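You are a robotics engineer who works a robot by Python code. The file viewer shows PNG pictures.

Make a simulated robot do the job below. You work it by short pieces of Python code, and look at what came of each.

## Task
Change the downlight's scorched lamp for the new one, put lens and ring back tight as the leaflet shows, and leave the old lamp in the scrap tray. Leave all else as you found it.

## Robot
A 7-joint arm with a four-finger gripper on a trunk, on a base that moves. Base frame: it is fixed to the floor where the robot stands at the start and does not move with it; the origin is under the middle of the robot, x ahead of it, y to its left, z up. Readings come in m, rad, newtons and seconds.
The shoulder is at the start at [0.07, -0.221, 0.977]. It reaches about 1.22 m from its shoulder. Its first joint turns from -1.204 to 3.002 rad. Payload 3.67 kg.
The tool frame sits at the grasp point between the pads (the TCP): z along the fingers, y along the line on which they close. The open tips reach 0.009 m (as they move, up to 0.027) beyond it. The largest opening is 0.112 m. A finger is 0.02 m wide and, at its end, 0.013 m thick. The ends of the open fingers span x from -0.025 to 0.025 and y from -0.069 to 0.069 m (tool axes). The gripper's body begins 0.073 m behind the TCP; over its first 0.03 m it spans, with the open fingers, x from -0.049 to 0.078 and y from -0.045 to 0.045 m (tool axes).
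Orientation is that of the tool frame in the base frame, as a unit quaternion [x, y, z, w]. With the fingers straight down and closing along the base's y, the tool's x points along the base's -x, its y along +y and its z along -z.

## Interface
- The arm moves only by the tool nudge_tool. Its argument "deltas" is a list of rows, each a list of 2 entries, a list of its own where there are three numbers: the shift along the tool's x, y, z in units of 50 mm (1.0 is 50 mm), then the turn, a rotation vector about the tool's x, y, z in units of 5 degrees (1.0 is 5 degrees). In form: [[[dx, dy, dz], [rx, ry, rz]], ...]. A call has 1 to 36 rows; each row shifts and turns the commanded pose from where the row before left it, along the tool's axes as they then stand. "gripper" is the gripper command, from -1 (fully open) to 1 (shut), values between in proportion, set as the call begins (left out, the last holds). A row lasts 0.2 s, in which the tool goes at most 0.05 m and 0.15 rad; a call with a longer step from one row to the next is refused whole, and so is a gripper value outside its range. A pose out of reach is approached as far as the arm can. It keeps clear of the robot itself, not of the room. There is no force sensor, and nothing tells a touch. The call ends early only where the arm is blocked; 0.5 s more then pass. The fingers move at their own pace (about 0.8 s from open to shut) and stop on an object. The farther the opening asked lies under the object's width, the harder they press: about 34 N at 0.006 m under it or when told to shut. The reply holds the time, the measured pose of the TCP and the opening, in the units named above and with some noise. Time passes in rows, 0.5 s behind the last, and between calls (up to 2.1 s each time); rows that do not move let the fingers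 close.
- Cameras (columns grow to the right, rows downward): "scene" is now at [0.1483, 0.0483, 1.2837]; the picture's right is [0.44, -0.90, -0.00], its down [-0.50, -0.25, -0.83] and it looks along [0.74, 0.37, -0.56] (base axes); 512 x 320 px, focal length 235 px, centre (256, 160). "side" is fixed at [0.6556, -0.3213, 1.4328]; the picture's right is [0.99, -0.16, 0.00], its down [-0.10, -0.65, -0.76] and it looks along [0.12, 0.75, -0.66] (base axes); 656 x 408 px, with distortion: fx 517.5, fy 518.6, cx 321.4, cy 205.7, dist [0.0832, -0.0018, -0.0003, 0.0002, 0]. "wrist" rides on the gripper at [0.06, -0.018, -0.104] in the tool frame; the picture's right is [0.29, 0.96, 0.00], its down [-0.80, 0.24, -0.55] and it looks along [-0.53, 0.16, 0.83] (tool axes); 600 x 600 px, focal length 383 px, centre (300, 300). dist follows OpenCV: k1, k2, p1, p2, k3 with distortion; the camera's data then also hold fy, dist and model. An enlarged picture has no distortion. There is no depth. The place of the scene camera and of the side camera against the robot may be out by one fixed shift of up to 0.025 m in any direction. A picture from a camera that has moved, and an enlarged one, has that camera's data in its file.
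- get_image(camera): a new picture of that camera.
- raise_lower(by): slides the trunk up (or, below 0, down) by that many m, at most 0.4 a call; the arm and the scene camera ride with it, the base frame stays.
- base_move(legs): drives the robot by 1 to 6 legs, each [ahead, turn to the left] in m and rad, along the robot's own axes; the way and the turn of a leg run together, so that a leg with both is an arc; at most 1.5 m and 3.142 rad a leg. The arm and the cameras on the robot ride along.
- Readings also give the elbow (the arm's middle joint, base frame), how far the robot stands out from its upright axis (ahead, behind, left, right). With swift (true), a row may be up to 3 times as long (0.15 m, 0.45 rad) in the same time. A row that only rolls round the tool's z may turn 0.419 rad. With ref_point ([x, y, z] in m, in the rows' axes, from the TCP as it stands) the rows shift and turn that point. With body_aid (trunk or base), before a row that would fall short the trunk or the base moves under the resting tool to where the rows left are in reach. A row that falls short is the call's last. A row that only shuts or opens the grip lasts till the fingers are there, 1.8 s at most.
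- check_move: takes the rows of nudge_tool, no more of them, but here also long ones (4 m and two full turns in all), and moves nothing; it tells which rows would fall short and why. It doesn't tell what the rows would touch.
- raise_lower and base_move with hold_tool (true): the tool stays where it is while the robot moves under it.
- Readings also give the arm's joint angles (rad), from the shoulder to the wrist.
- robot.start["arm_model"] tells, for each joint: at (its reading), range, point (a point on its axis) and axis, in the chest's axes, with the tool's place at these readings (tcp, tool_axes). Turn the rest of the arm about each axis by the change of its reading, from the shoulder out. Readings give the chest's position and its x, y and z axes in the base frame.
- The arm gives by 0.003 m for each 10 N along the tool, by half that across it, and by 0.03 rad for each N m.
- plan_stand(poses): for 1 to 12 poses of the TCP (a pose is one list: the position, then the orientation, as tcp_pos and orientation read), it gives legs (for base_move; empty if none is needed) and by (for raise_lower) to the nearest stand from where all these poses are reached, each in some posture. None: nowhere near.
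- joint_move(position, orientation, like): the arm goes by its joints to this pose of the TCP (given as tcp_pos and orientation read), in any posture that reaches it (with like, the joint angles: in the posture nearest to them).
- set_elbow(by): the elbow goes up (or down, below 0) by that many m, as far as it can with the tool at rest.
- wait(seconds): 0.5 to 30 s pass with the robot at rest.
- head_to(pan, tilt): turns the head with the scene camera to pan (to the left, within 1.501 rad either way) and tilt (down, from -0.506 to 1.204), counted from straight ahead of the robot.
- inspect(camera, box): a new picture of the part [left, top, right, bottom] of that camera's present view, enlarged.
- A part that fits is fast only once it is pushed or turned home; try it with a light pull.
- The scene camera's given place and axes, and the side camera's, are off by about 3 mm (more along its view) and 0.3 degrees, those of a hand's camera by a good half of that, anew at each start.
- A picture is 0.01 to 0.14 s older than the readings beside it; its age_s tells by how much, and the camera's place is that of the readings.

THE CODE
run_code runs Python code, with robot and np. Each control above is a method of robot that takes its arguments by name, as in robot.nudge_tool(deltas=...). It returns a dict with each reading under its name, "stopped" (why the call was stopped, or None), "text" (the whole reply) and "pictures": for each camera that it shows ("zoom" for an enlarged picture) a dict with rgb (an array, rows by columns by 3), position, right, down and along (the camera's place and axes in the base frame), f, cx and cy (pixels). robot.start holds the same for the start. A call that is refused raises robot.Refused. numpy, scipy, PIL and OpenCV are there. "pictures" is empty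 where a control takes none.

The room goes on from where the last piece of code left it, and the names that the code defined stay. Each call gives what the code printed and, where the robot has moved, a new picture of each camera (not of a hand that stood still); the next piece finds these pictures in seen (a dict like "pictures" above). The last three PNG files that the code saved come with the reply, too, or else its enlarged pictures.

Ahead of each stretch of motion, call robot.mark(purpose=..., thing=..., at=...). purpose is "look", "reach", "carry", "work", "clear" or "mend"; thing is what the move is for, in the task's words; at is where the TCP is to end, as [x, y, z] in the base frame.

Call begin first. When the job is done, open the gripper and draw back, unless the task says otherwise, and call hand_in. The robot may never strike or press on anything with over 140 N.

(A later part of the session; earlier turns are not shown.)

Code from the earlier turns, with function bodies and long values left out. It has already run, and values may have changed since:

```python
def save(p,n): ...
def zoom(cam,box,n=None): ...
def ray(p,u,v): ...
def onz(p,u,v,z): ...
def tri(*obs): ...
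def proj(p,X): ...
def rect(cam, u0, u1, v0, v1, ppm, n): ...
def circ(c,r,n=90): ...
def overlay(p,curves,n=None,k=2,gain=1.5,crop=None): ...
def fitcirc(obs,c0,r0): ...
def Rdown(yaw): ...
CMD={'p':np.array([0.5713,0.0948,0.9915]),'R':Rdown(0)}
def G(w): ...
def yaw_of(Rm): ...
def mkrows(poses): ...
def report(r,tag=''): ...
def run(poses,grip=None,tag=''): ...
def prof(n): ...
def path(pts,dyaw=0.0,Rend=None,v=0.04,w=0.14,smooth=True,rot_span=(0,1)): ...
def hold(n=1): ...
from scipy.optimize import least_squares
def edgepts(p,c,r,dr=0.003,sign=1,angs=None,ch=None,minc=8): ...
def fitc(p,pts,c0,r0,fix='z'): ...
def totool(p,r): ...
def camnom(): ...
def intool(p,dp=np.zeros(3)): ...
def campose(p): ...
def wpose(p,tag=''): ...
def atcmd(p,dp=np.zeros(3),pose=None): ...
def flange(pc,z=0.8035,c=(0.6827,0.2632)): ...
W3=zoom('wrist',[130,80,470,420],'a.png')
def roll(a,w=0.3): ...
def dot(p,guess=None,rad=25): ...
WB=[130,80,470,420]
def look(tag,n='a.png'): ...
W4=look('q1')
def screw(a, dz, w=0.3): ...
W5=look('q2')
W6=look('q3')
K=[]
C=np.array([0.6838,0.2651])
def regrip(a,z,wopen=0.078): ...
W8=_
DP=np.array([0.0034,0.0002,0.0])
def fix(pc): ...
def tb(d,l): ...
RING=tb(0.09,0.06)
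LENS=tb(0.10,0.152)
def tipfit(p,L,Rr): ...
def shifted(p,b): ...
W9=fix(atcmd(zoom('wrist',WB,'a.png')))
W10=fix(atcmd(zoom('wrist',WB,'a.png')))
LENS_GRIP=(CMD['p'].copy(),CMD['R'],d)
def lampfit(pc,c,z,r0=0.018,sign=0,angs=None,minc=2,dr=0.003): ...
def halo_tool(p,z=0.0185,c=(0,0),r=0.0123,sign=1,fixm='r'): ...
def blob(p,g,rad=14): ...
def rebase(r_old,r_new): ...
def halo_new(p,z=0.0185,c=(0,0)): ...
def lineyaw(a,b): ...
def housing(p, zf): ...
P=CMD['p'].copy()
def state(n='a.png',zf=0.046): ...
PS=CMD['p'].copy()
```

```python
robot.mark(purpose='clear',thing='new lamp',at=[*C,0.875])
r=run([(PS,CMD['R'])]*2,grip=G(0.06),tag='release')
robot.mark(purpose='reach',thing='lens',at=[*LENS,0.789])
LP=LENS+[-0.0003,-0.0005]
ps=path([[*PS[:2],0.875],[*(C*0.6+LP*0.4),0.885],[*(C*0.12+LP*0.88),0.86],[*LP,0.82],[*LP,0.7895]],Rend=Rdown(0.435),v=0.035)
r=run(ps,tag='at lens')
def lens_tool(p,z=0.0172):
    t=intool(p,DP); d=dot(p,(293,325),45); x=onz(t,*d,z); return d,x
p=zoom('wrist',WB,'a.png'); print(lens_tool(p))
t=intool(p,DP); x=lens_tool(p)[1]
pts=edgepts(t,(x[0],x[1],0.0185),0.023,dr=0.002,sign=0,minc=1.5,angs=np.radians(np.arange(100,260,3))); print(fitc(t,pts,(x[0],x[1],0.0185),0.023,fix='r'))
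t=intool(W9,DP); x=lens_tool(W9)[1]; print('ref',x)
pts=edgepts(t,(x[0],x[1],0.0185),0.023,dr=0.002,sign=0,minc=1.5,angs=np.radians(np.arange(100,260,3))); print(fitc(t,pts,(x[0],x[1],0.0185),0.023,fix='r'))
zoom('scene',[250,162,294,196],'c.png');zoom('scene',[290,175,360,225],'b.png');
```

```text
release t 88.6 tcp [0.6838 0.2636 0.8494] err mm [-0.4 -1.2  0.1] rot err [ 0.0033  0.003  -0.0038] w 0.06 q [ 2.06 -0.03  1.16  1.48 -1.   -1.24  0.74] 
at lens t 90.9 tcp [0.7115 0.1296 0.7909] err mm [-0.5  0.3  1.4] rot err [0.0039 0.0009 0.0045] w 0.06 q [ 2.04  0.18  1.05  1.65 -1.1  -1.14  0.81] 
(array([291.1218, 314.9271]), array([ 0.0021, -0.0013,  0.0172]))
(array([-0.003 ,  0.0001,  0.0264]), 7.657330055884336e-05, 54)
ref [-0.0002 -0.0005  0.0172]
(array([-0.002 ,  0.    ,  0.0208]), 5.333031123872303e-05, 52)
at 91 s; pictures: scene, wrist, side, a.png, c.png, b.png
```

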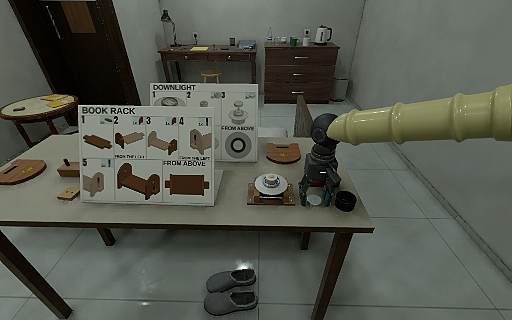

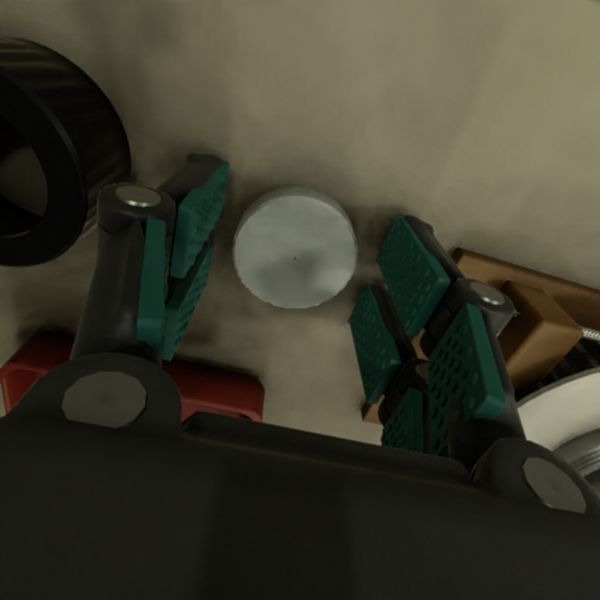

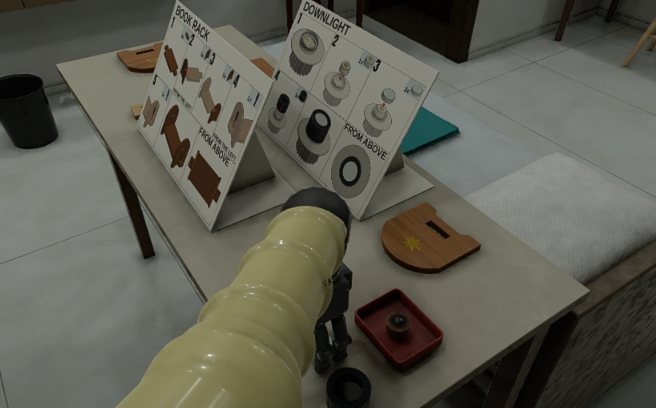

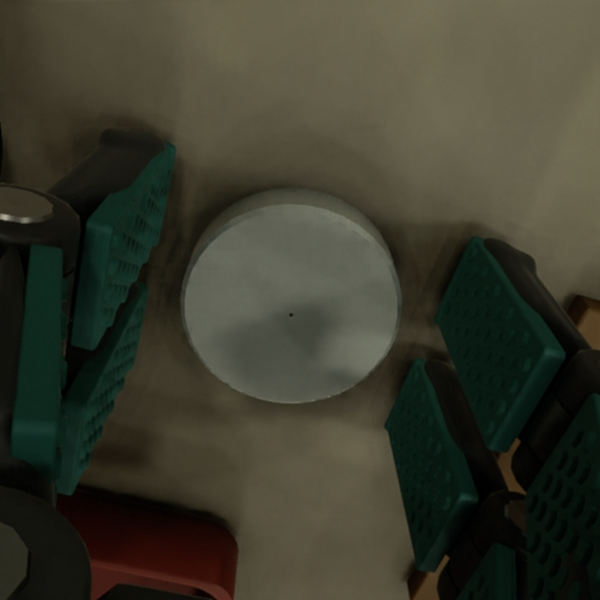

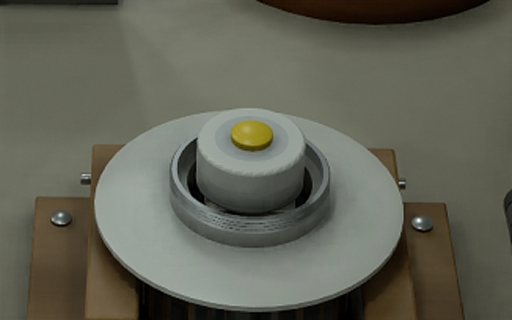

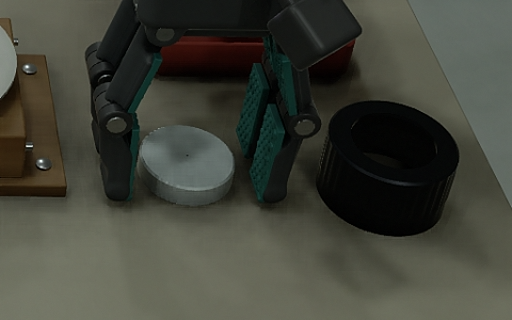

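```python
P=CMD['p']+CMD['R'].apply([0,-0.0003,0.003])
r=run([(P,CMD['R'])],tag='adj')
r=run(hold(1),grip=1.0,tag='grip lens')
def lensfit(p):
    t=intool(p,DP); d=dot(p,(293,322),30); best=None
    x=onz(t,*d,0.018); pts=edgepts(t,(x[0],x[1],0.0185),0.0225,dr=0.002,sign=-1,minc=2,angs=np.radians(np.arange(140,221,3)))
    pts2=edgepts(t,(x[0],x[1],0.018),0.022,dr=0.0012,sign=-1,minc=1,angs=np.radians(np.arange(-45,46,3)))
    return d
p=zoom('wrist',WB,'a.png'); print(dot(p,(293,322),30),'earlier grip',LENS_GRIP[2]); Lg=p
robot.mark(purpose='carry',thing='lens',at=[*C,0.8605])
CL=np.array([0.6842,0.2652])
ps=path([[*P[:2],0.82],[*(C*0.12+LP*0.88),0.862],[*(C*0.65+LP*0.35),0.888],[*CL,0.882],[*CL,0.869]],v=0.033)
r=run(ps,tag='lens over lamp')
p=zoom('wrist',WB,'b.png'); d=dot(p,(293,322),30); print(d,housing(p,0.065))
print('ref seated (free)',housing(W9,0.0555),lens_tool(W9),'gripped',housing(W10,0.0555),lens_tool(W10))
zoom('scene',[250,158,294,196],'c.png');
```

```text
adj t 91.6 tcp [0.7124 0.1294 0.7875] err mm [0.3 0.4 1. ] rot err [0.0039 0.0009 0.0045] w 0.06 q [ 2.04  0.17  1.04  1.65 -1.1  -1.14  0.81] 
grip lens t 92.6 tcp [0.7114 0.129  0.7868] err mm [-0.7 -0.   0.3] rot err [ 0.002   0.0004 -0.0037] w 0.0441 q [ 2.04  0.18  1.04  1.65 -1.1  -1.14  0.82] 
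[292.8699 322.4936] earlier grip [293.3288 322.2265]
lens over lamp t 95.0 tcp [0.6834 0.264  0.8716] err mm [-0.8 -1.2  2.6] rot err [ 0.002   0.0004 -0.0018] w 0.0441 q [ 2.09 -0.03  1.16  1.47 -0.98 -1.25  0.86] 
[292.8926 322.4001] (array([-0.0003, -0.0008,  0.0657]), 4.6541577667646994e-05, 67)
ref seated (free) (array([ 0.0004, -0.0007,  0.0553]), 5.634649297457661e-05, 104) (array([291.4783, 325.6054]), array([-0.0002, -0.0005,  0.0172])) gripped (array([ 0.0003, -0.0001,  0.0563]), 5.8556789123462294e-05, 80) (array([293.3288, 322.2265]), array([ 0.0006, -0.0004,  0.0172]))
at 95 s; pictures: scene, wrist, side, a.png, b.png, c.png
```

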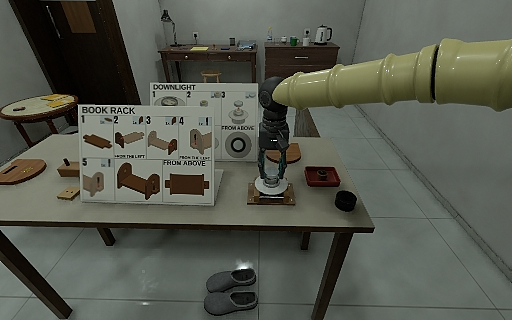

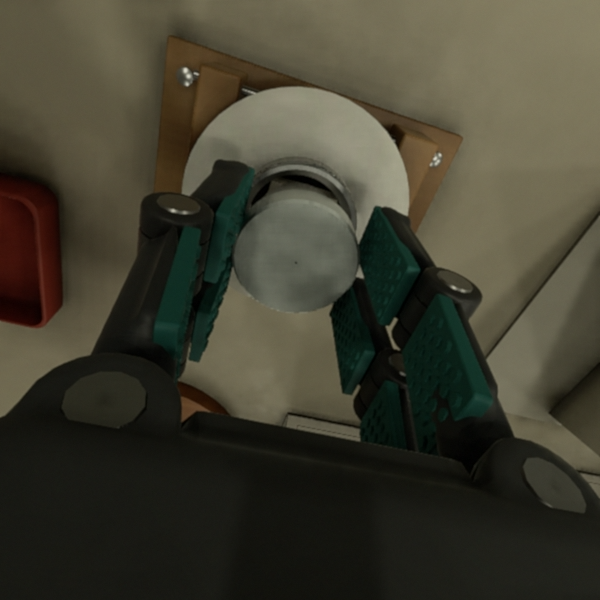

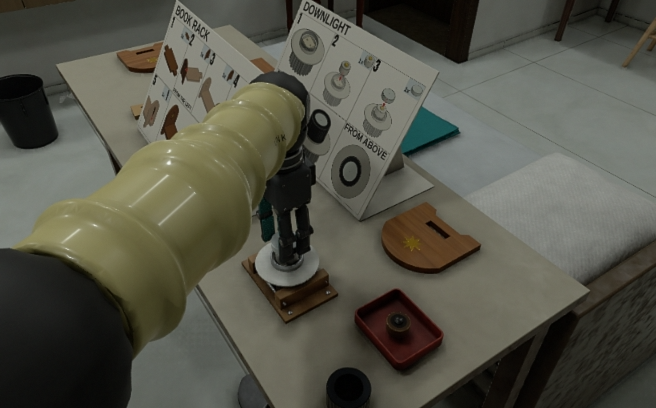

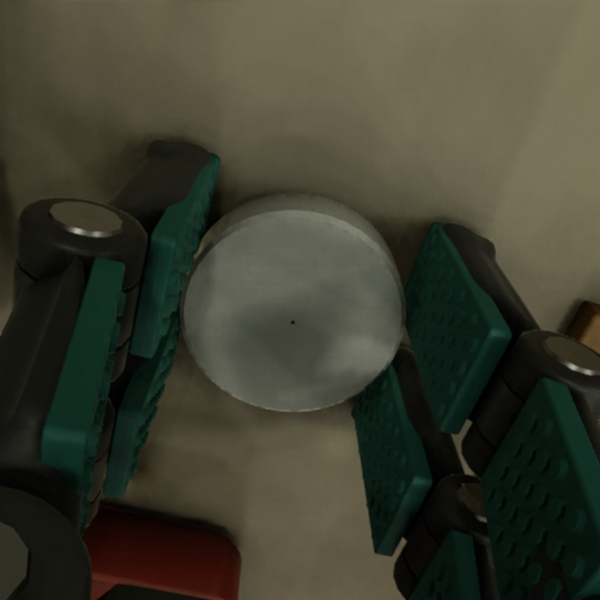

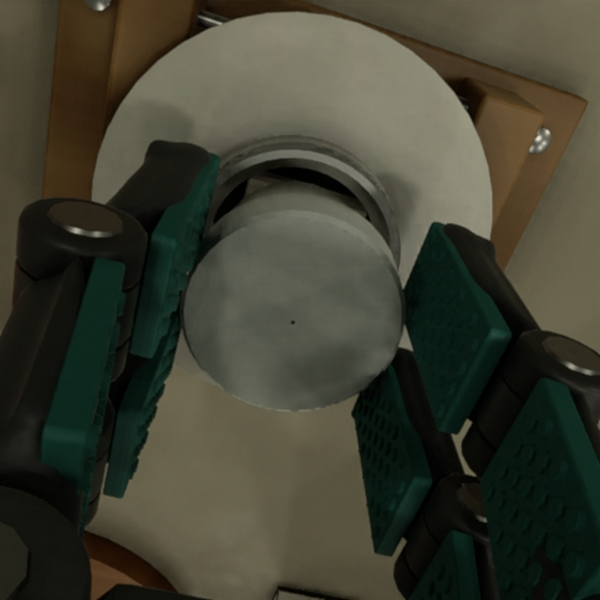

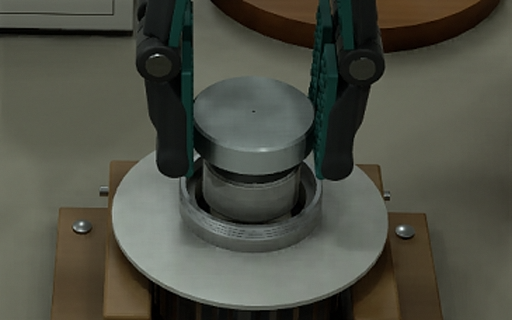

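```python
LT=np.array([0.0003,-0.0002,0.0563])
P=CMD['p']+CMD['R'].apply([-0.0005,-0.0004,0.004])
r=run(path([P],v=0.002),tag='pre')
p=zoom('wrist',WB,'a.png'); f=housing(p,0.061); print(dot(p,(293,322),30),f,np.round((f[0]-LT)*1000,2))
```

```text
pre t 96.2 tcp [0.6846 0.2645 0.8667] err mm [-0.2 -0.5  1.7] rot err [ 0.0024 -0.0015 -0.0037] w 0.0441 q [ 2.09 -0.03  1.15  1.47 -0.98 -1.25  0.86] 
[292.9203 322.4349] (array([0.0007, 0.0005, 0.0613]), 5.6967198548751874e-05, 71) [0.44 0.73 5.03]
at 96 s; pictures: scene, wrist, side, a.png
```

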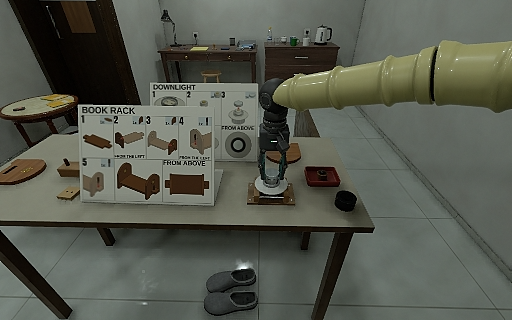

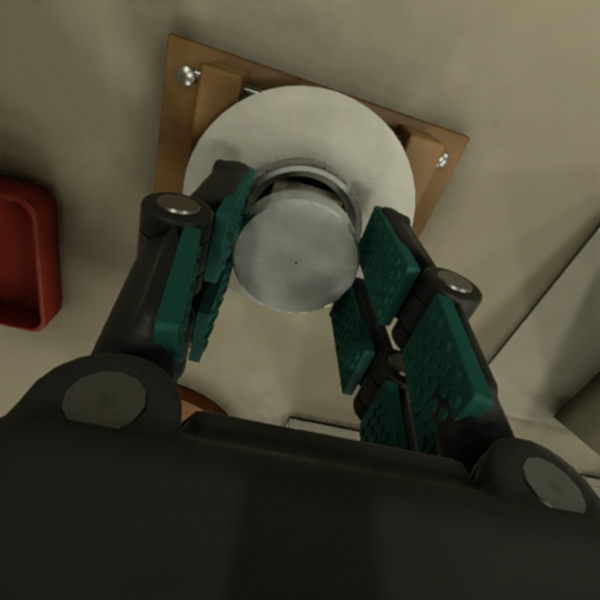

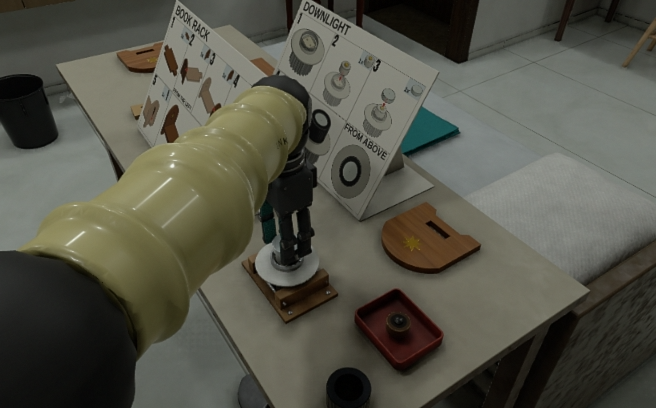

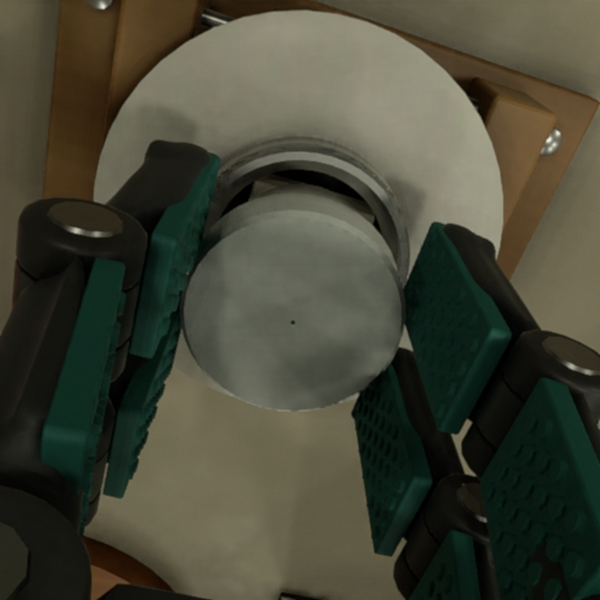

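```python
P=CMD['p']+CMD['R'].apply([0.0003,0.0005,0.0005])
r=run([(P-[0,0,dz],CMD['R']) for dz in (0,0.001,0.0025,0.004,0.0055)],tag='seat lens')
p=zoom('wrist',WB,'a.png'); f=housing(p,0.057); print(dot(p,(293,322),30),f,np.round((f[0]-LT)*1000,2))
zoom('scene',[248,160,296,200],'c.png');
```

```text
seat lens t 97.3 tcp [0.6848 0.2648 0.8603] err mm [ 0.5 -0.6  1.3] rot err [ 0.0024 -0.0015 -0.0037] w 0.0441 q [ 2.08 -0.04  1.15  1.47 -0.98 -1.24  0.86] 
[292.8934 322.4301] (array([ 0.0013, -0.0005,  0.0569]), 3.7466344691684805e-05, 78) [ 0.96 -0.34  0.6 ]
at 97 s; pictures: scene, wrist, side, a.png, c.png
```

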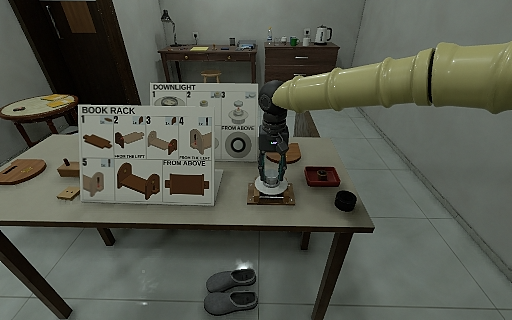

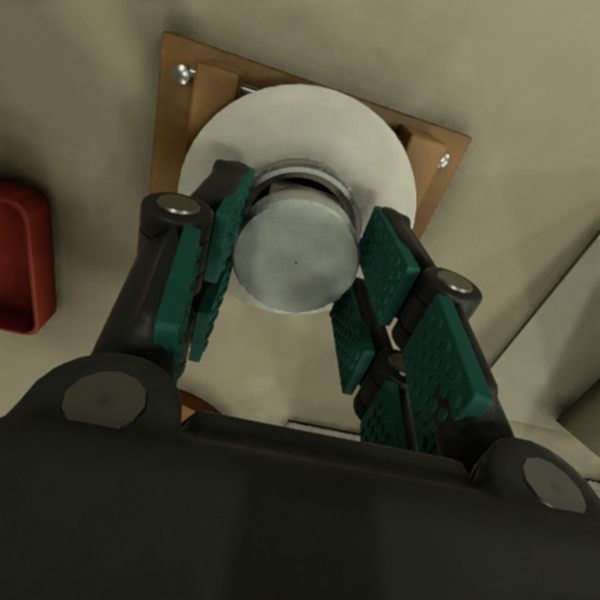

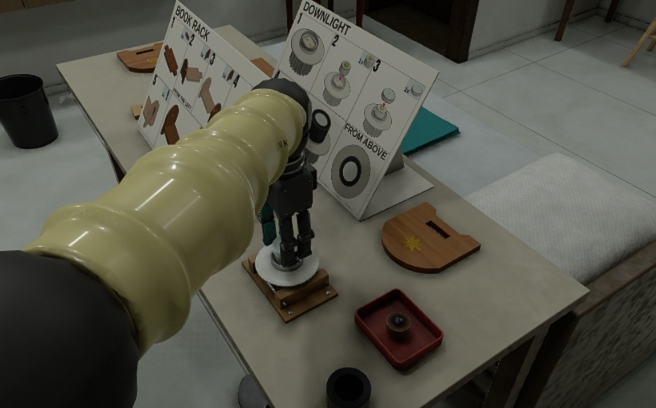

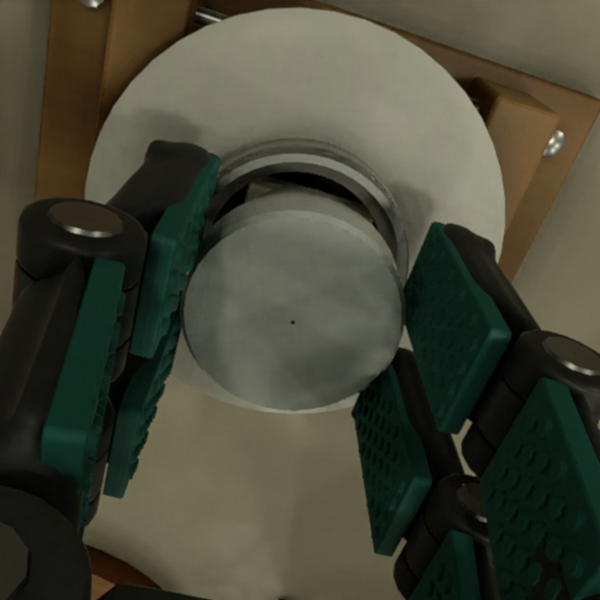

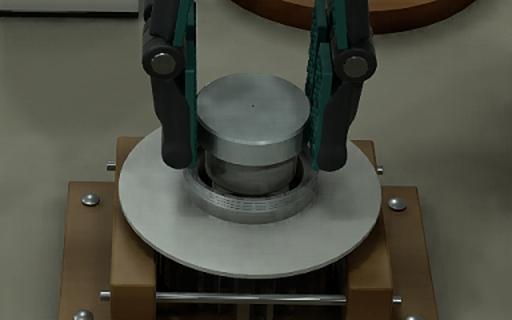

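```python
P=CMD['p']+CMD['R'].apply([0.0009,-0.0002,-0.0005])
r=run([(P-[0,0,dz],CMD['R']) for dz in (0,0.001,0.0025,0.0035)],tag='seat lens')
p=zoom('wrist',WB,'a.png'); f=housing(p,0.057); print(dot(p,(293,322),30),f,np.round((f[0]-LT)*1000,2))
zoom('scene',[248,160,296,200],'c.png');
```

```text
seat lens t 98.2 tcp [0.6847 0.2645 0.8605] err mm [ 1.1 -0.3  4.5] rot err [ 0.0028 -0.0035 -0.0037] w 0.0441 q [ 2.09 -0.04  1.15  1.48 -0.98 -1.24  0.86] 
[292.9155 322.4362] (array([ 0.0003, -0.0001,  0.057 ]), 3.7505118902117496e-05, 82) [0.04 0.12 0.67]
at 98 s; pictures: scene, wrist, side, a.png, c.png
```

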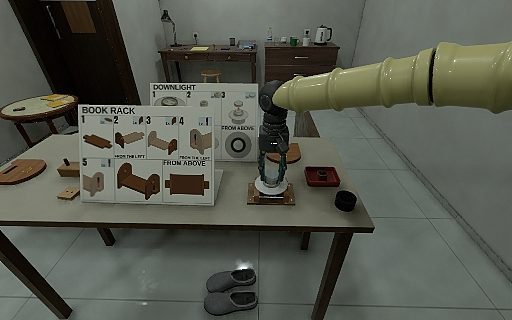

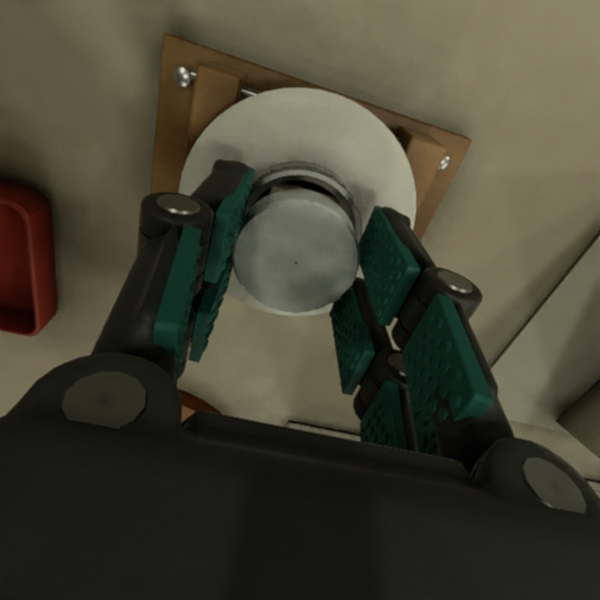

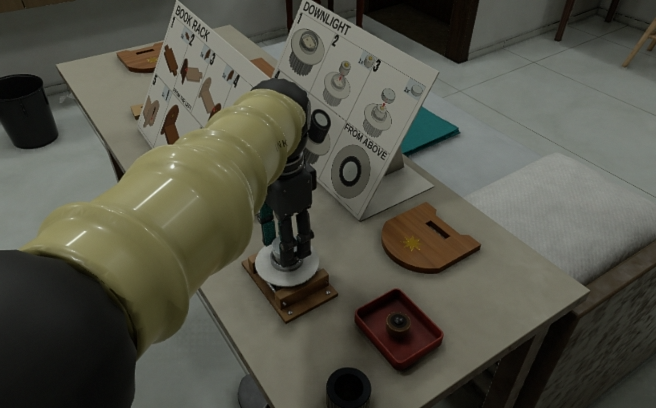

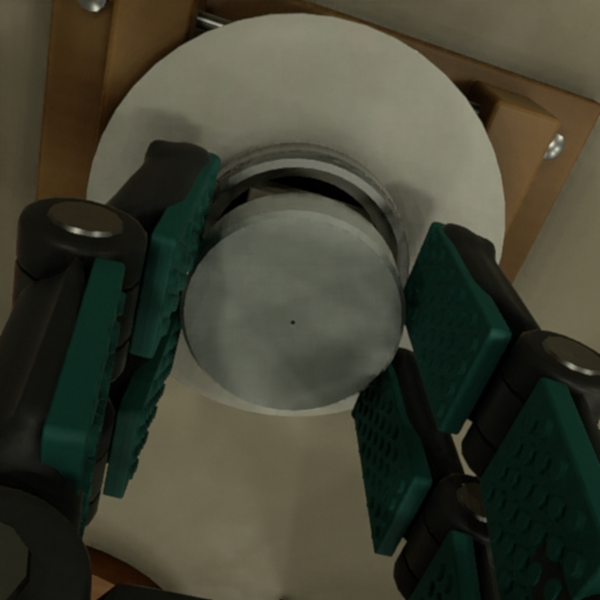

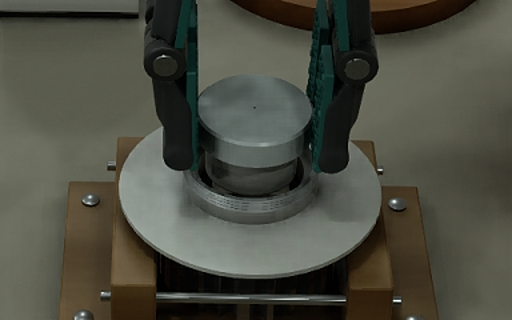

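```python
robot.mark(purpose='clear',thing='lens',at=[*C,0.885])
P=CMD['p']+[0,0,0.003]
r=run([(P,CMD['R'])]*3,grip=G(0.076),tag='release')
p=zoom('wrist',WB,'a.png'); f=housing(p,0.057); d=dot(p,(293,322),30); z=f[0][2]-0.0381; x=onz(intool(p,DP),*d,z); print(d,f,x,'lens - flange mm',np.round((x[:2]-f[0][:2])*1000,2),'ref (-0.6,0.2)')
zoom('scene',[248,160,296,200],'c.png');
```

```text
release t 98.9 tcp [0.6839 0.2642 0.8591] err mm [ 0.3 -0.6  0.1] rot err [ 0.0028 -0.0035 -0.0037] w 0.0758 q [ 2.09 -0.04  1.14  1.48 -0.98 -1.23  0.86] 
[294.1645 328.4731] (array([-0.0002,  0.0004,  0.0555]), 4.4273412450029914e-05, 105) [-0.0008  0.0002  0.0174] lens - flange mm [-0.63 -0.15] ref (-0.6,0.2)
at 99 s; pictures: scene, wrist, side, a.png, c.png
```

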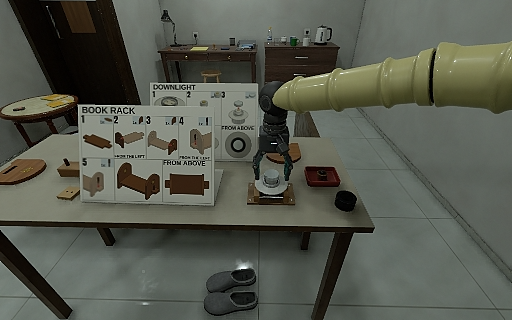

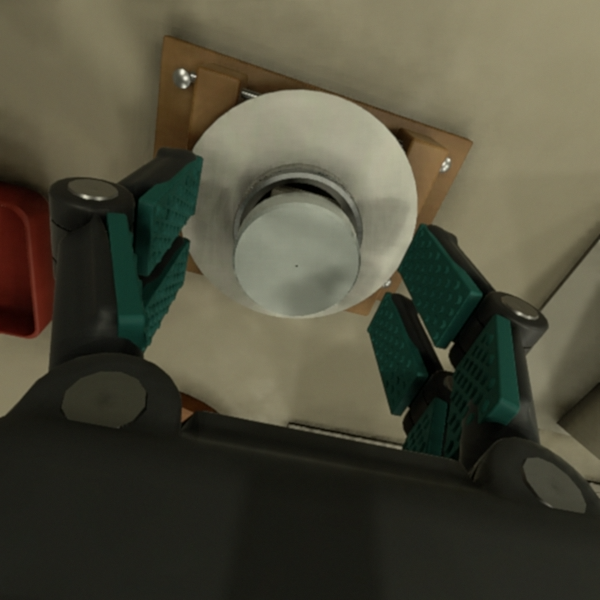

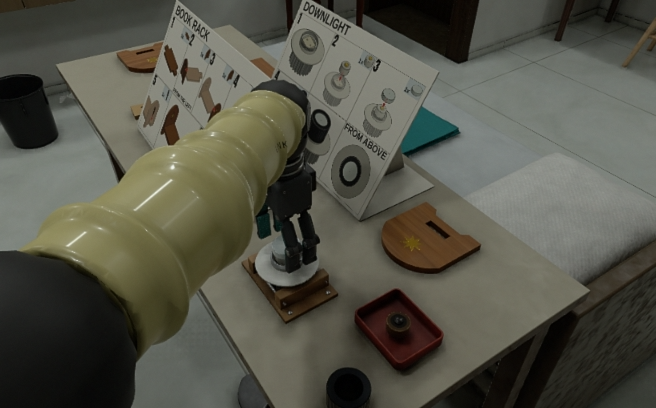

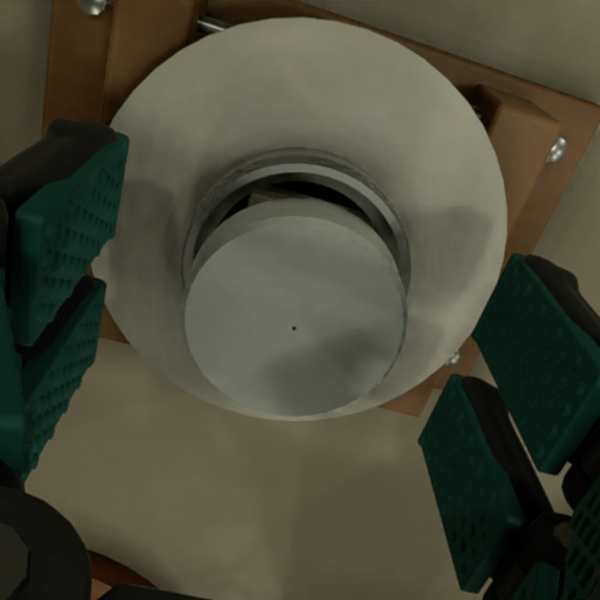

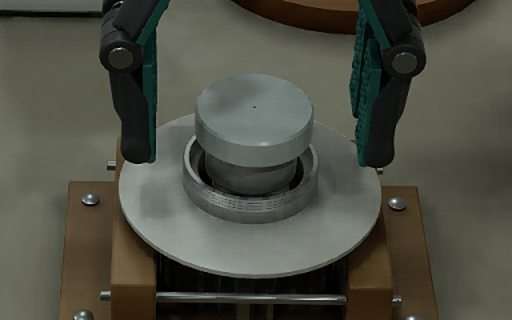

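```python
def ringfit(p,z=0.0,c=(0,0)):
    t=intool(p,DP)
    for dr in (0.003,0.0012):
        pts=edgepts(t,(*c,z),0.0296,dr=dr,sign=1,minc=2,angs=np.radians(np.r_[np.arange(110,216,2)]))
        pts2=edgepts(t,(*c,z),0.0194,dr=dr,sign=-1,minc=2,angs=np.radians(np.r_[np.arange(-80,46,2)]))
        o=t['position']; r1=np.array([ray(t,*q)[1] for q in pts]); r2=np.array([ray(t,*q)[1] for q in pts2])
        def f(x):
            out=[]
            for rays,rr,dz in ((r1,0.0296,0.0008),(r2,0.0195,0)):
                if len(rays)==0: continue
                X=o+rays*((x[2]+dz-o[2])/rays[:,2])[:,None]; out.append(np.linalg.norm(X[:,:2]-x[:2],axis=1)-rr)
            return np.concatenate(out)
        s=least_squares(f,[*c,z],loss='cauchy',f_scale=0.0002,x_scale=0.001); c=s.x[:2]; z=s.x[2]
    return s.x,float(np.median(np.abs(s.fun))),len(pts),len(pts2)
for nm,p,zf in (('W3 tight',W3,0.039),('W4',W4,0.0395),('W5',W5,0.041),('W6',W6,0.041),('K0',K[0],0.041),('K2',K[2],0.041),('W8 free',W8,0.048)):
    f=housing(p,zf); g=ringfit(p); print(nm,f[0],g,np.round((f[0]-g[0])*1000,2))
robot.mark(purpose='reach',thing='ring',at=[*RING,0.792])
RP=RING+[0.0,-0.001]
ps=path([[*C,0.885],[*(C*0.65+RP*0.35),0.895],[*(C*0.15+RP*0.85),0.865],[*RP,0.83],[*RP,0.792]],dyaw=2.2,rot_span=(0.08,0.86),v=0.035)
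print(len(ps),robot.check_move(deltas=mkrows(ps))['text'])
```

```text
W3 tight [ 0.0001 -0.0004  0.0396] (array([ 0.0001, -0.0005, -0.0024]), 2.8192578647161237e-05, 47, 63) [ 0.    0.09 42.03]
W4 [ 0.0001 -0.0004  0.0396] (array([-0.    , -0.0004, -0.0024]), 4.345099589924892e-05, 47, 63) [ 0.15  0.01 41.95]
W5 [ 0.     -0.0004  0.0409] (array([ 0.0004, -0.0005, -0.0029]), 4.401051989873922e-05, 50, 63) [-0.39  0.1  43.8 ]
W6 [ 0.     -0.0004  0.0415] (array([ 0.0003, -0.0005, -0.0027]), 2.5698537473556327e-05, 48, 63) [-0.27  0.11 44.12]
K0 [0.     0.0002 0.0407] (array([ 0.0003,  0.0002, -0.0029]), 2.4166187863937025e-05, 53, 63) [-0.26  0.06 43.52]
K2 [-0.0003 -0.0004  0.0409] (array([ 0.0001, -0.0007, -0.0029]), 3.633909525119737e-05, 53, 63) [-0.46  0.32 43.76]
W8 free [0.0009 0.0004 0.0483] (array([ 0.0005, -0.0006, -0.0003]), 5.177405214041621e-05, 47, 63) [ 0.43  1.02 48.64]
23 every row is in reach
at 99 s; pictures: scene, wrist, side
```

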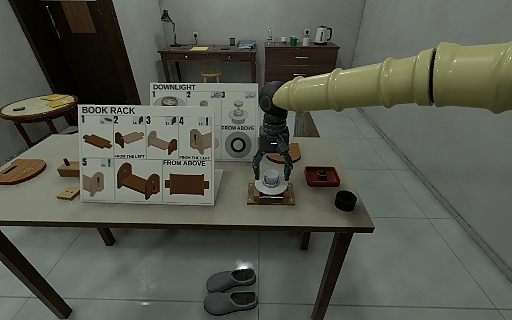

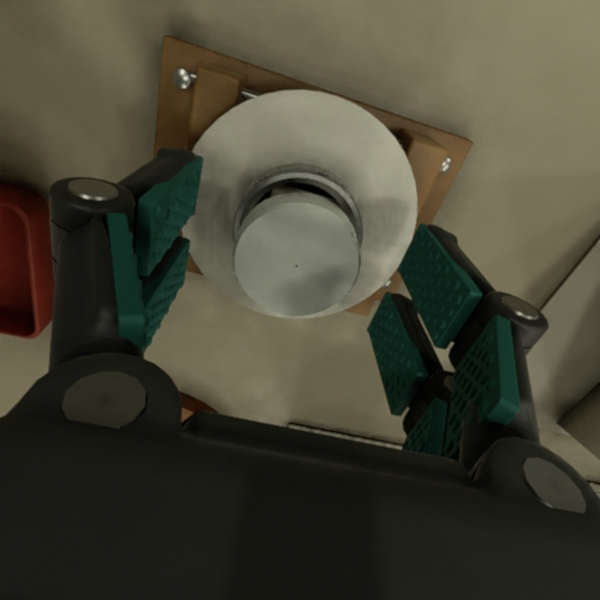

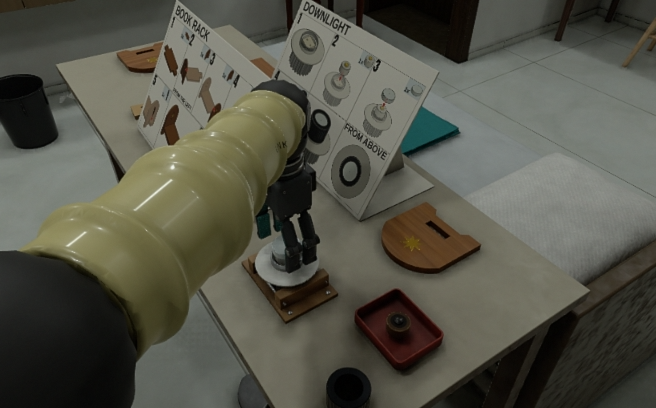

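```python
r=run(ps,grip=G(0.078),tag='at ring'); print(r['elbow'])
p=zoom('wrist',WB,'a.png'); 
t=intool(p,DP)
pts=edgepts(t,(0,0,0.001),0.0296,dr=0.004,sign=1,minc=2,angs=np.radians(np.r_[np.arange(90,271,2)])); print(fitc(t,pts,(0,0,0.001),0.0296,fix='r'))
zoom('scene',[315,165,379,225],'b.png');zoom('scene',[248,160,296,200],'c.png');
```

```text
at ring t 104.1 tcp [0.7412 0.0414 0.7914] err mm [-0.4  0.3 -0.6] rot err [ 0.0054  0.0048 -0.0047] w 0.0779 q [ 1.83  0.4   1.3   1.68 -1.34 -1.38 -1.41] 
[0.5485, -0.3932, 1.0951]
(array([ 0.0003, -0.0004,  0.0004]), 2.5498573960801296e-05, 91)
at 104 s; pictures: scene, wrist, side, a.png, b.png, c.png
```

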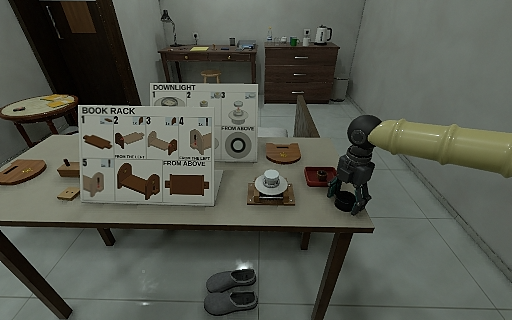

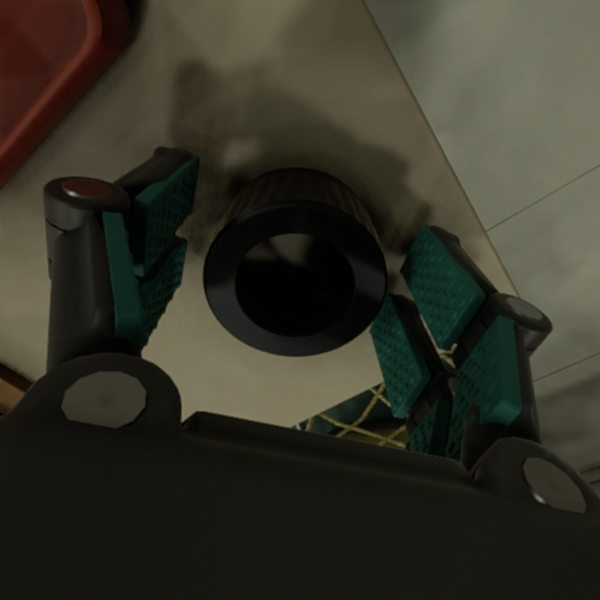

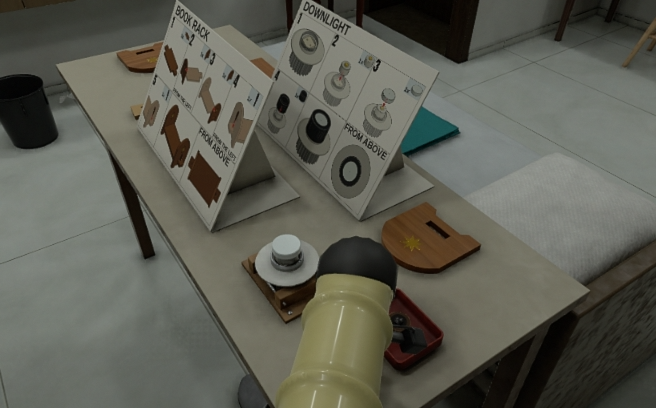

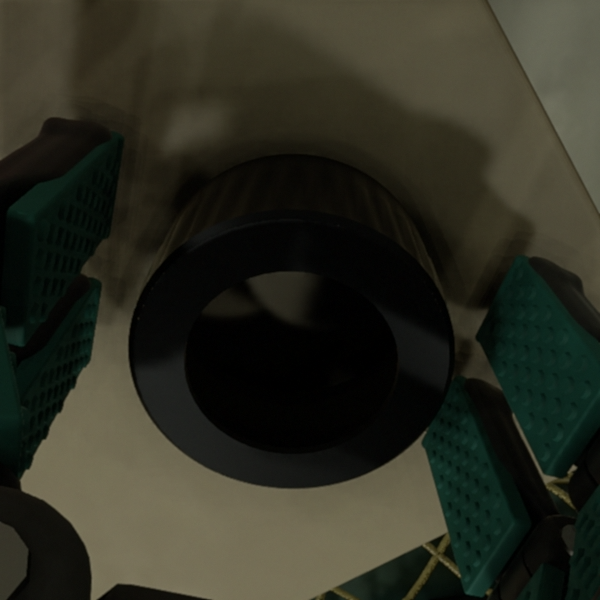

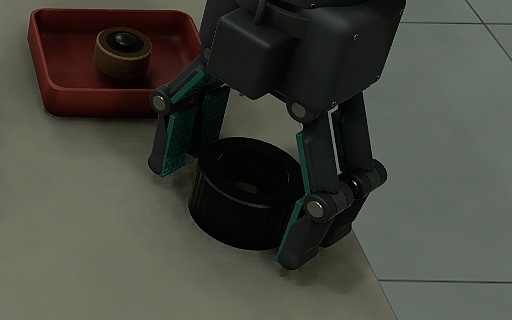

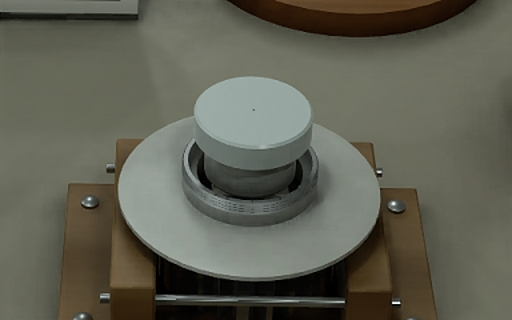

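```python
r=run(hold(1),grip=1.0,tag='grip ring')
def ringouter(p,z=0.0,c=(0,0)):
    t=intool(p,DP)
    for dr in (0.003,0.001):
        pts=edgepts(t,(*c,z),0.0296,dr=dr,sign=1,minc=2,angs=np.radians(np.r_[np.arange(110,226,2)])); 
        pts2=edgepts(t,(*c,z-0.0008),0.0195,dr=dr,sign=-1,minc=1.5,angs=np.radians(np.r_[np.arange(-80,46,2)]))
        f=fitc(t,pts,(*c,z),0.0296,fix='r'); c=f[0][:2]; z=f[0][2]
    return f
p=zoom('wrist',WB); print(ringouter(p),ringfit(p))
robot.mark(purpose='carry',thing='ring',at=[*C,0.852])
CR_=np.array([0.6838,0.2655])
ps=path([[*RP,0.825],[*(C*0.15+RP*0.85),0.868],[*(C*0.6+RP*0.4),0.9],[*(C*0.93+RP*0.07),0.9],[*CR_,0.884]],v=0.033)+[(np.r_[CR_,0.884],CMD['R'])]
r=run(ps,tag='ring over lens')
p=zoom('wrist',WB,'a.png'); f=housing(p,0.08); g=ringfit(p); print(f,g,ringouter(p),np.round((f[0]-g[0])*1000,2))
zoom('scene',[244,148,300,200],'c.png');
```

```text
grip ring t 105.3 tcp [0.7415 0.0413 0.7911] err mm [-0.1  0.2 -0.9] rot err [-0.0014  0.0024  0.0011] w 0.0583 q [ 1.83  0.4   1.29  1.68 -1.34 -1.38 -1.41] 
(array([ 0.0011, -0.0007, -0.0006]), 2.945706143028977e-05, 58) (array([ 0.0001, -0.0005, -0.0004]), 3.9949027236394624e-05, 52, 29)
ring over lens t 108.5 tcp [0.6849 0.2653 0.8847] err mm [ 1.1 -0.2  0.7] rot err [-0.0014  0.0024  0.0011] w 0.0583 q [ 1.92  0.02  1.4   1.46 -1.21 -1.46 -1.25] 
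(array([0.0004, 0.0003, 0.0792]), 4.8707038416008486e-05, 78) (array([ 0.0003, -0.0005, -0.0005]), 5.078202207769479e-05, 53, 21) (array([ 0.0012, -0.0007, -0.0007]), 3.5990913362675056e-05, 58) [ 0.02  0.77 79.72]
at 109 s; pictures: scene, wrist, side, a.png, c.png
```

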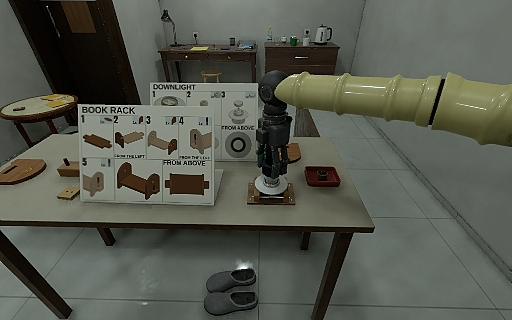

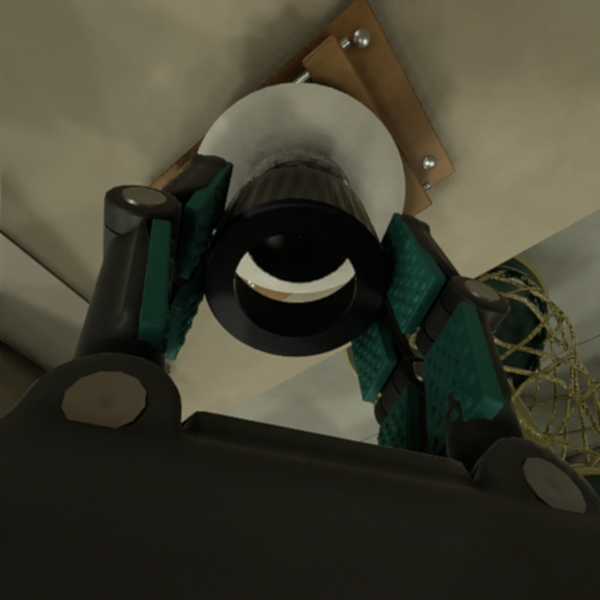

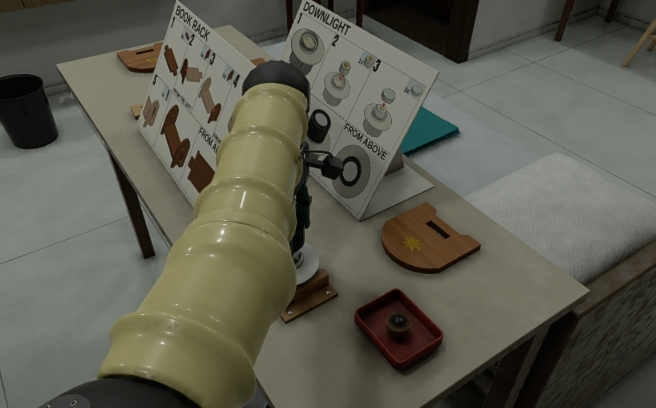

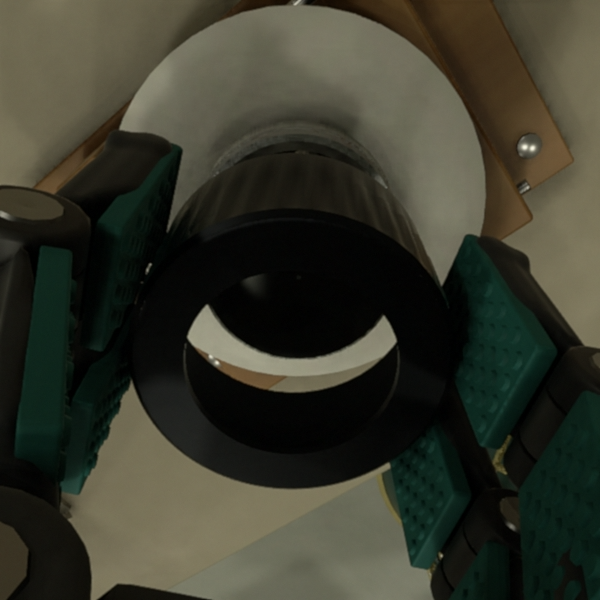

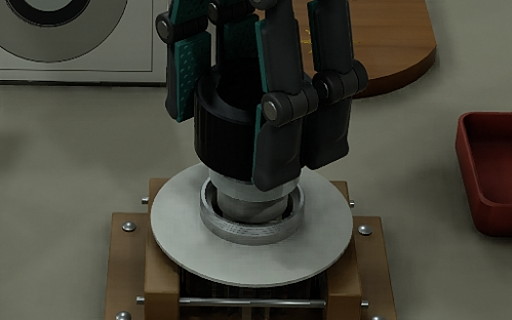

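```python
P=CMD['p']+CMD['R'].apply([0.0,0.0006,0.0283])
r=run(path([P],v=0.007)+[(P,CMD['R'])],tag='ring down')
def rstate(zf,n='a.png'):
    p=zoom('wrist',WB,n); f=housing(p,zf); g=ringfit(p); d=None
    try: d=dot(p,(292,355),25)
    except Exception: pass
    print('flange',f[0],'ring',g[0],g[1:], 'flange-ring mm',np.round((f[0]-g[0])*1000,2),'dot',d); return p,f[0],g[0]
_=rstate(0.051)
zoom('scene',[244,155,300,200],'c.png');
```

```text
ring down t 110.2 tcp [0.6822 0.2646 0.8563] err mm [-1.3 -0.4  0.6] rot err [-0.0014  0.0024  0.0011] w 0.0583 q [ 1.89  0.02  1.38  1.48 -1.23 -1.43 -1.24] 
flange [ 0.0005 -0.001   0.053 ] ring [ 0.0002 -0.0004 -0.0004] (3.835176657462913e-05, 53, 50) flange-ring mm [ 0.34 -0.55 53.38] dot [292.3146 332.6835]
at 110 s; pictures: scene, wrist, side, a.png, c.png
```

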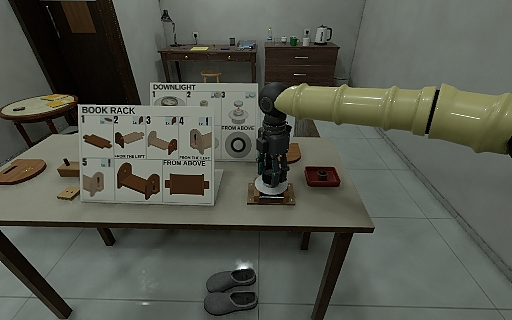

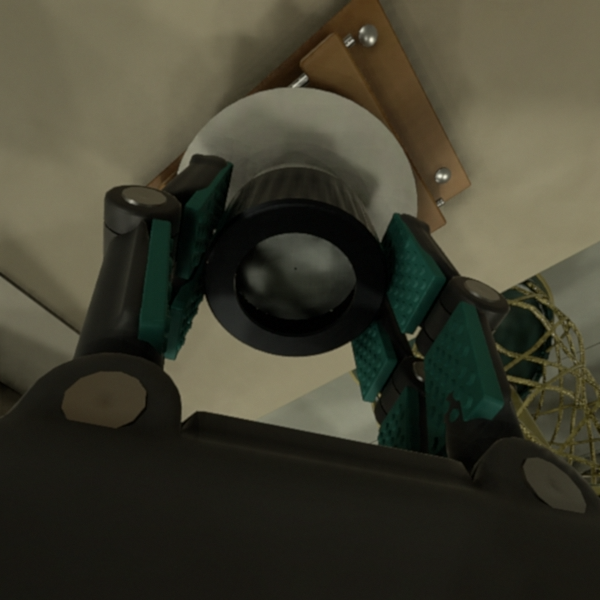

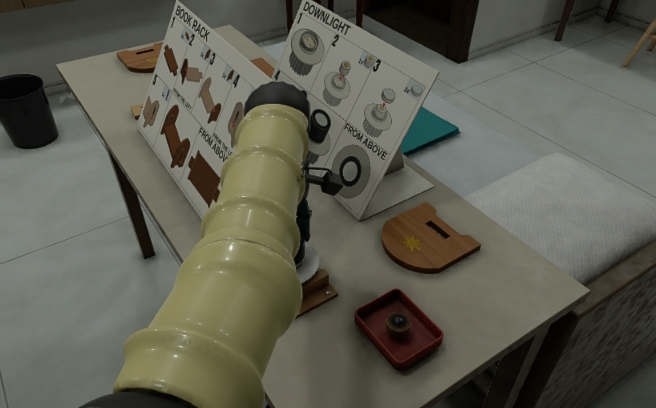

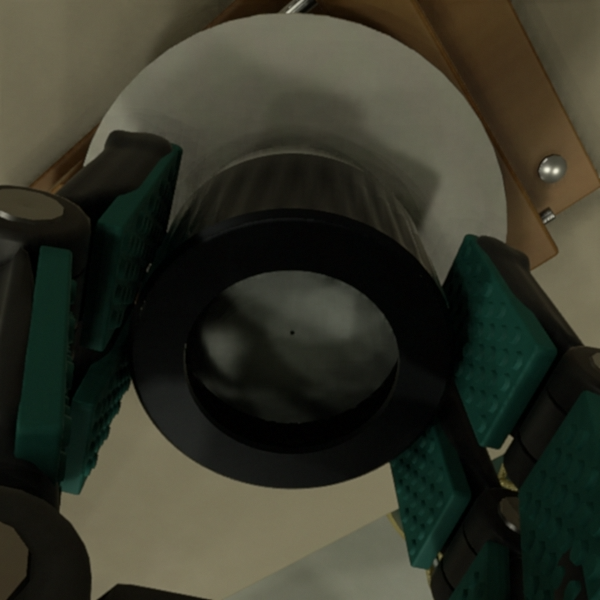

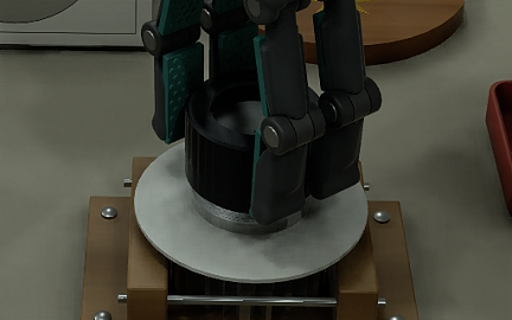

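```python
robot.mark(purpose='work',thing='ring',at=[*C,0.845])
P=CMD['p']+CMD['R'].apply([0.0004,-0.0005,0.0])
r=run([(P-[0,0,dz],CMD['R']) for dz in (0.001,0.003,0.005,0.0065)],tag='on thread')
_=rstate(0.048)
zoom('scene',[244,155,300,200],'c.png');
```

```text
on thread t 111.1 tcp [0.6845 0.2642 0.8501] err mm [ 0.4 -1.   0.9] rot err [-0.0014  0.0024  0.0011] w 0.0583 q [ 1.88  0.02  1.38  1.48 -1.23 -1.42 -1.24] 
flange [ 0.0002 -0.0005  0.0459] ring [ 0.0003 -0.0004 -0.0003] (4.20085383751323e-05, 53, 60) flange-ring mm [-0.09 -0.06 46.23] dot [294.4464 349.7334]
at 111 s; pictures: scene, wrist, side, a.png, c.png
```

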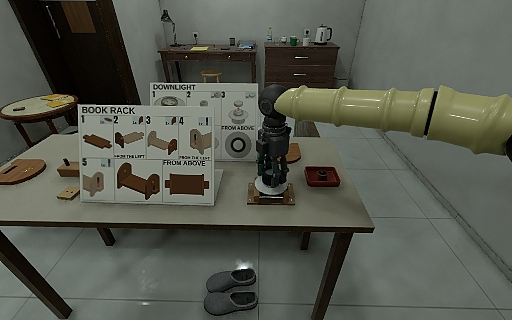

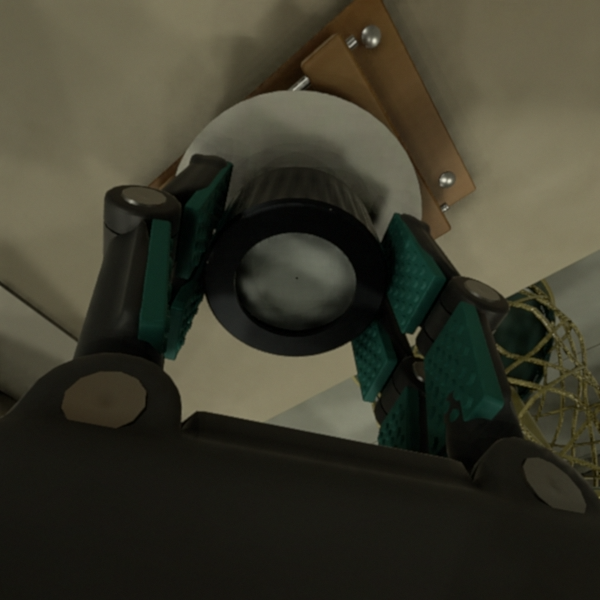

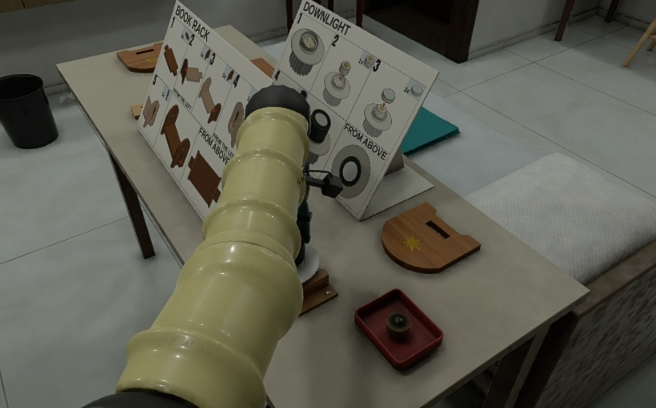

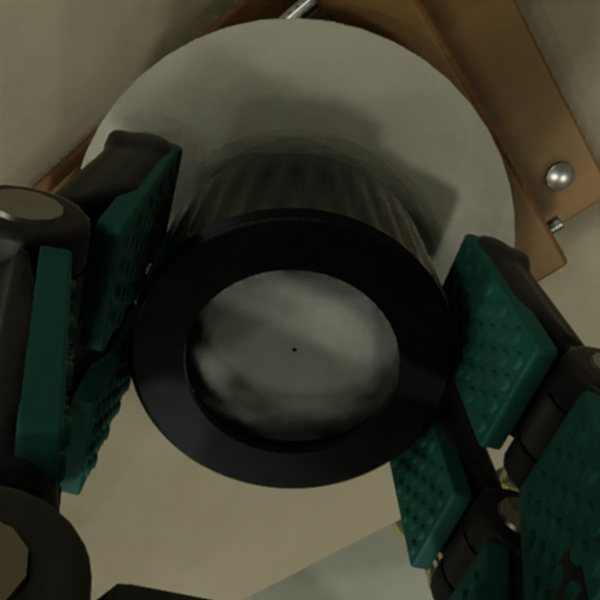

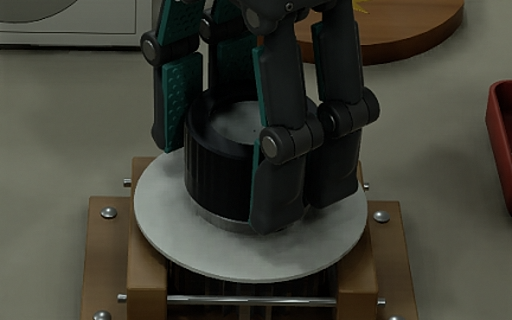

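```python
CMD_z=CMD['p'][2]
ps=screw(-4.45,-0.0022,0.3); print(robot.check_move(deltas=mkrows(ps))['text'])
r=run(ps,tag='screw'); TIN=4.45
_=rstate(0.045)
zoom('scene',[244,155,300,200],'c.png');
```

```text
every row is in reach
screw t 114.9 tcp [0.6841 0.2652 0.8486] err mm [-0.  -0.   1.6] rot err [ 0.0053 -0.0035  0.0032] w 0.0583 q [ 2.35 -0.24  0.77  1.48 -0.47 -0.97  2.81] 
flange [-0.     -0.0005  0.045 ] ring [ 0.0005 -0.0005 -0.0007] (3.52427096099138e-05, 48, 63) flange-ring mm [-0.54  0.01 45.75] dot [291.9037 355.0787]
at 115 s; pictures: scene, wrist, side, a.png, c.png
```

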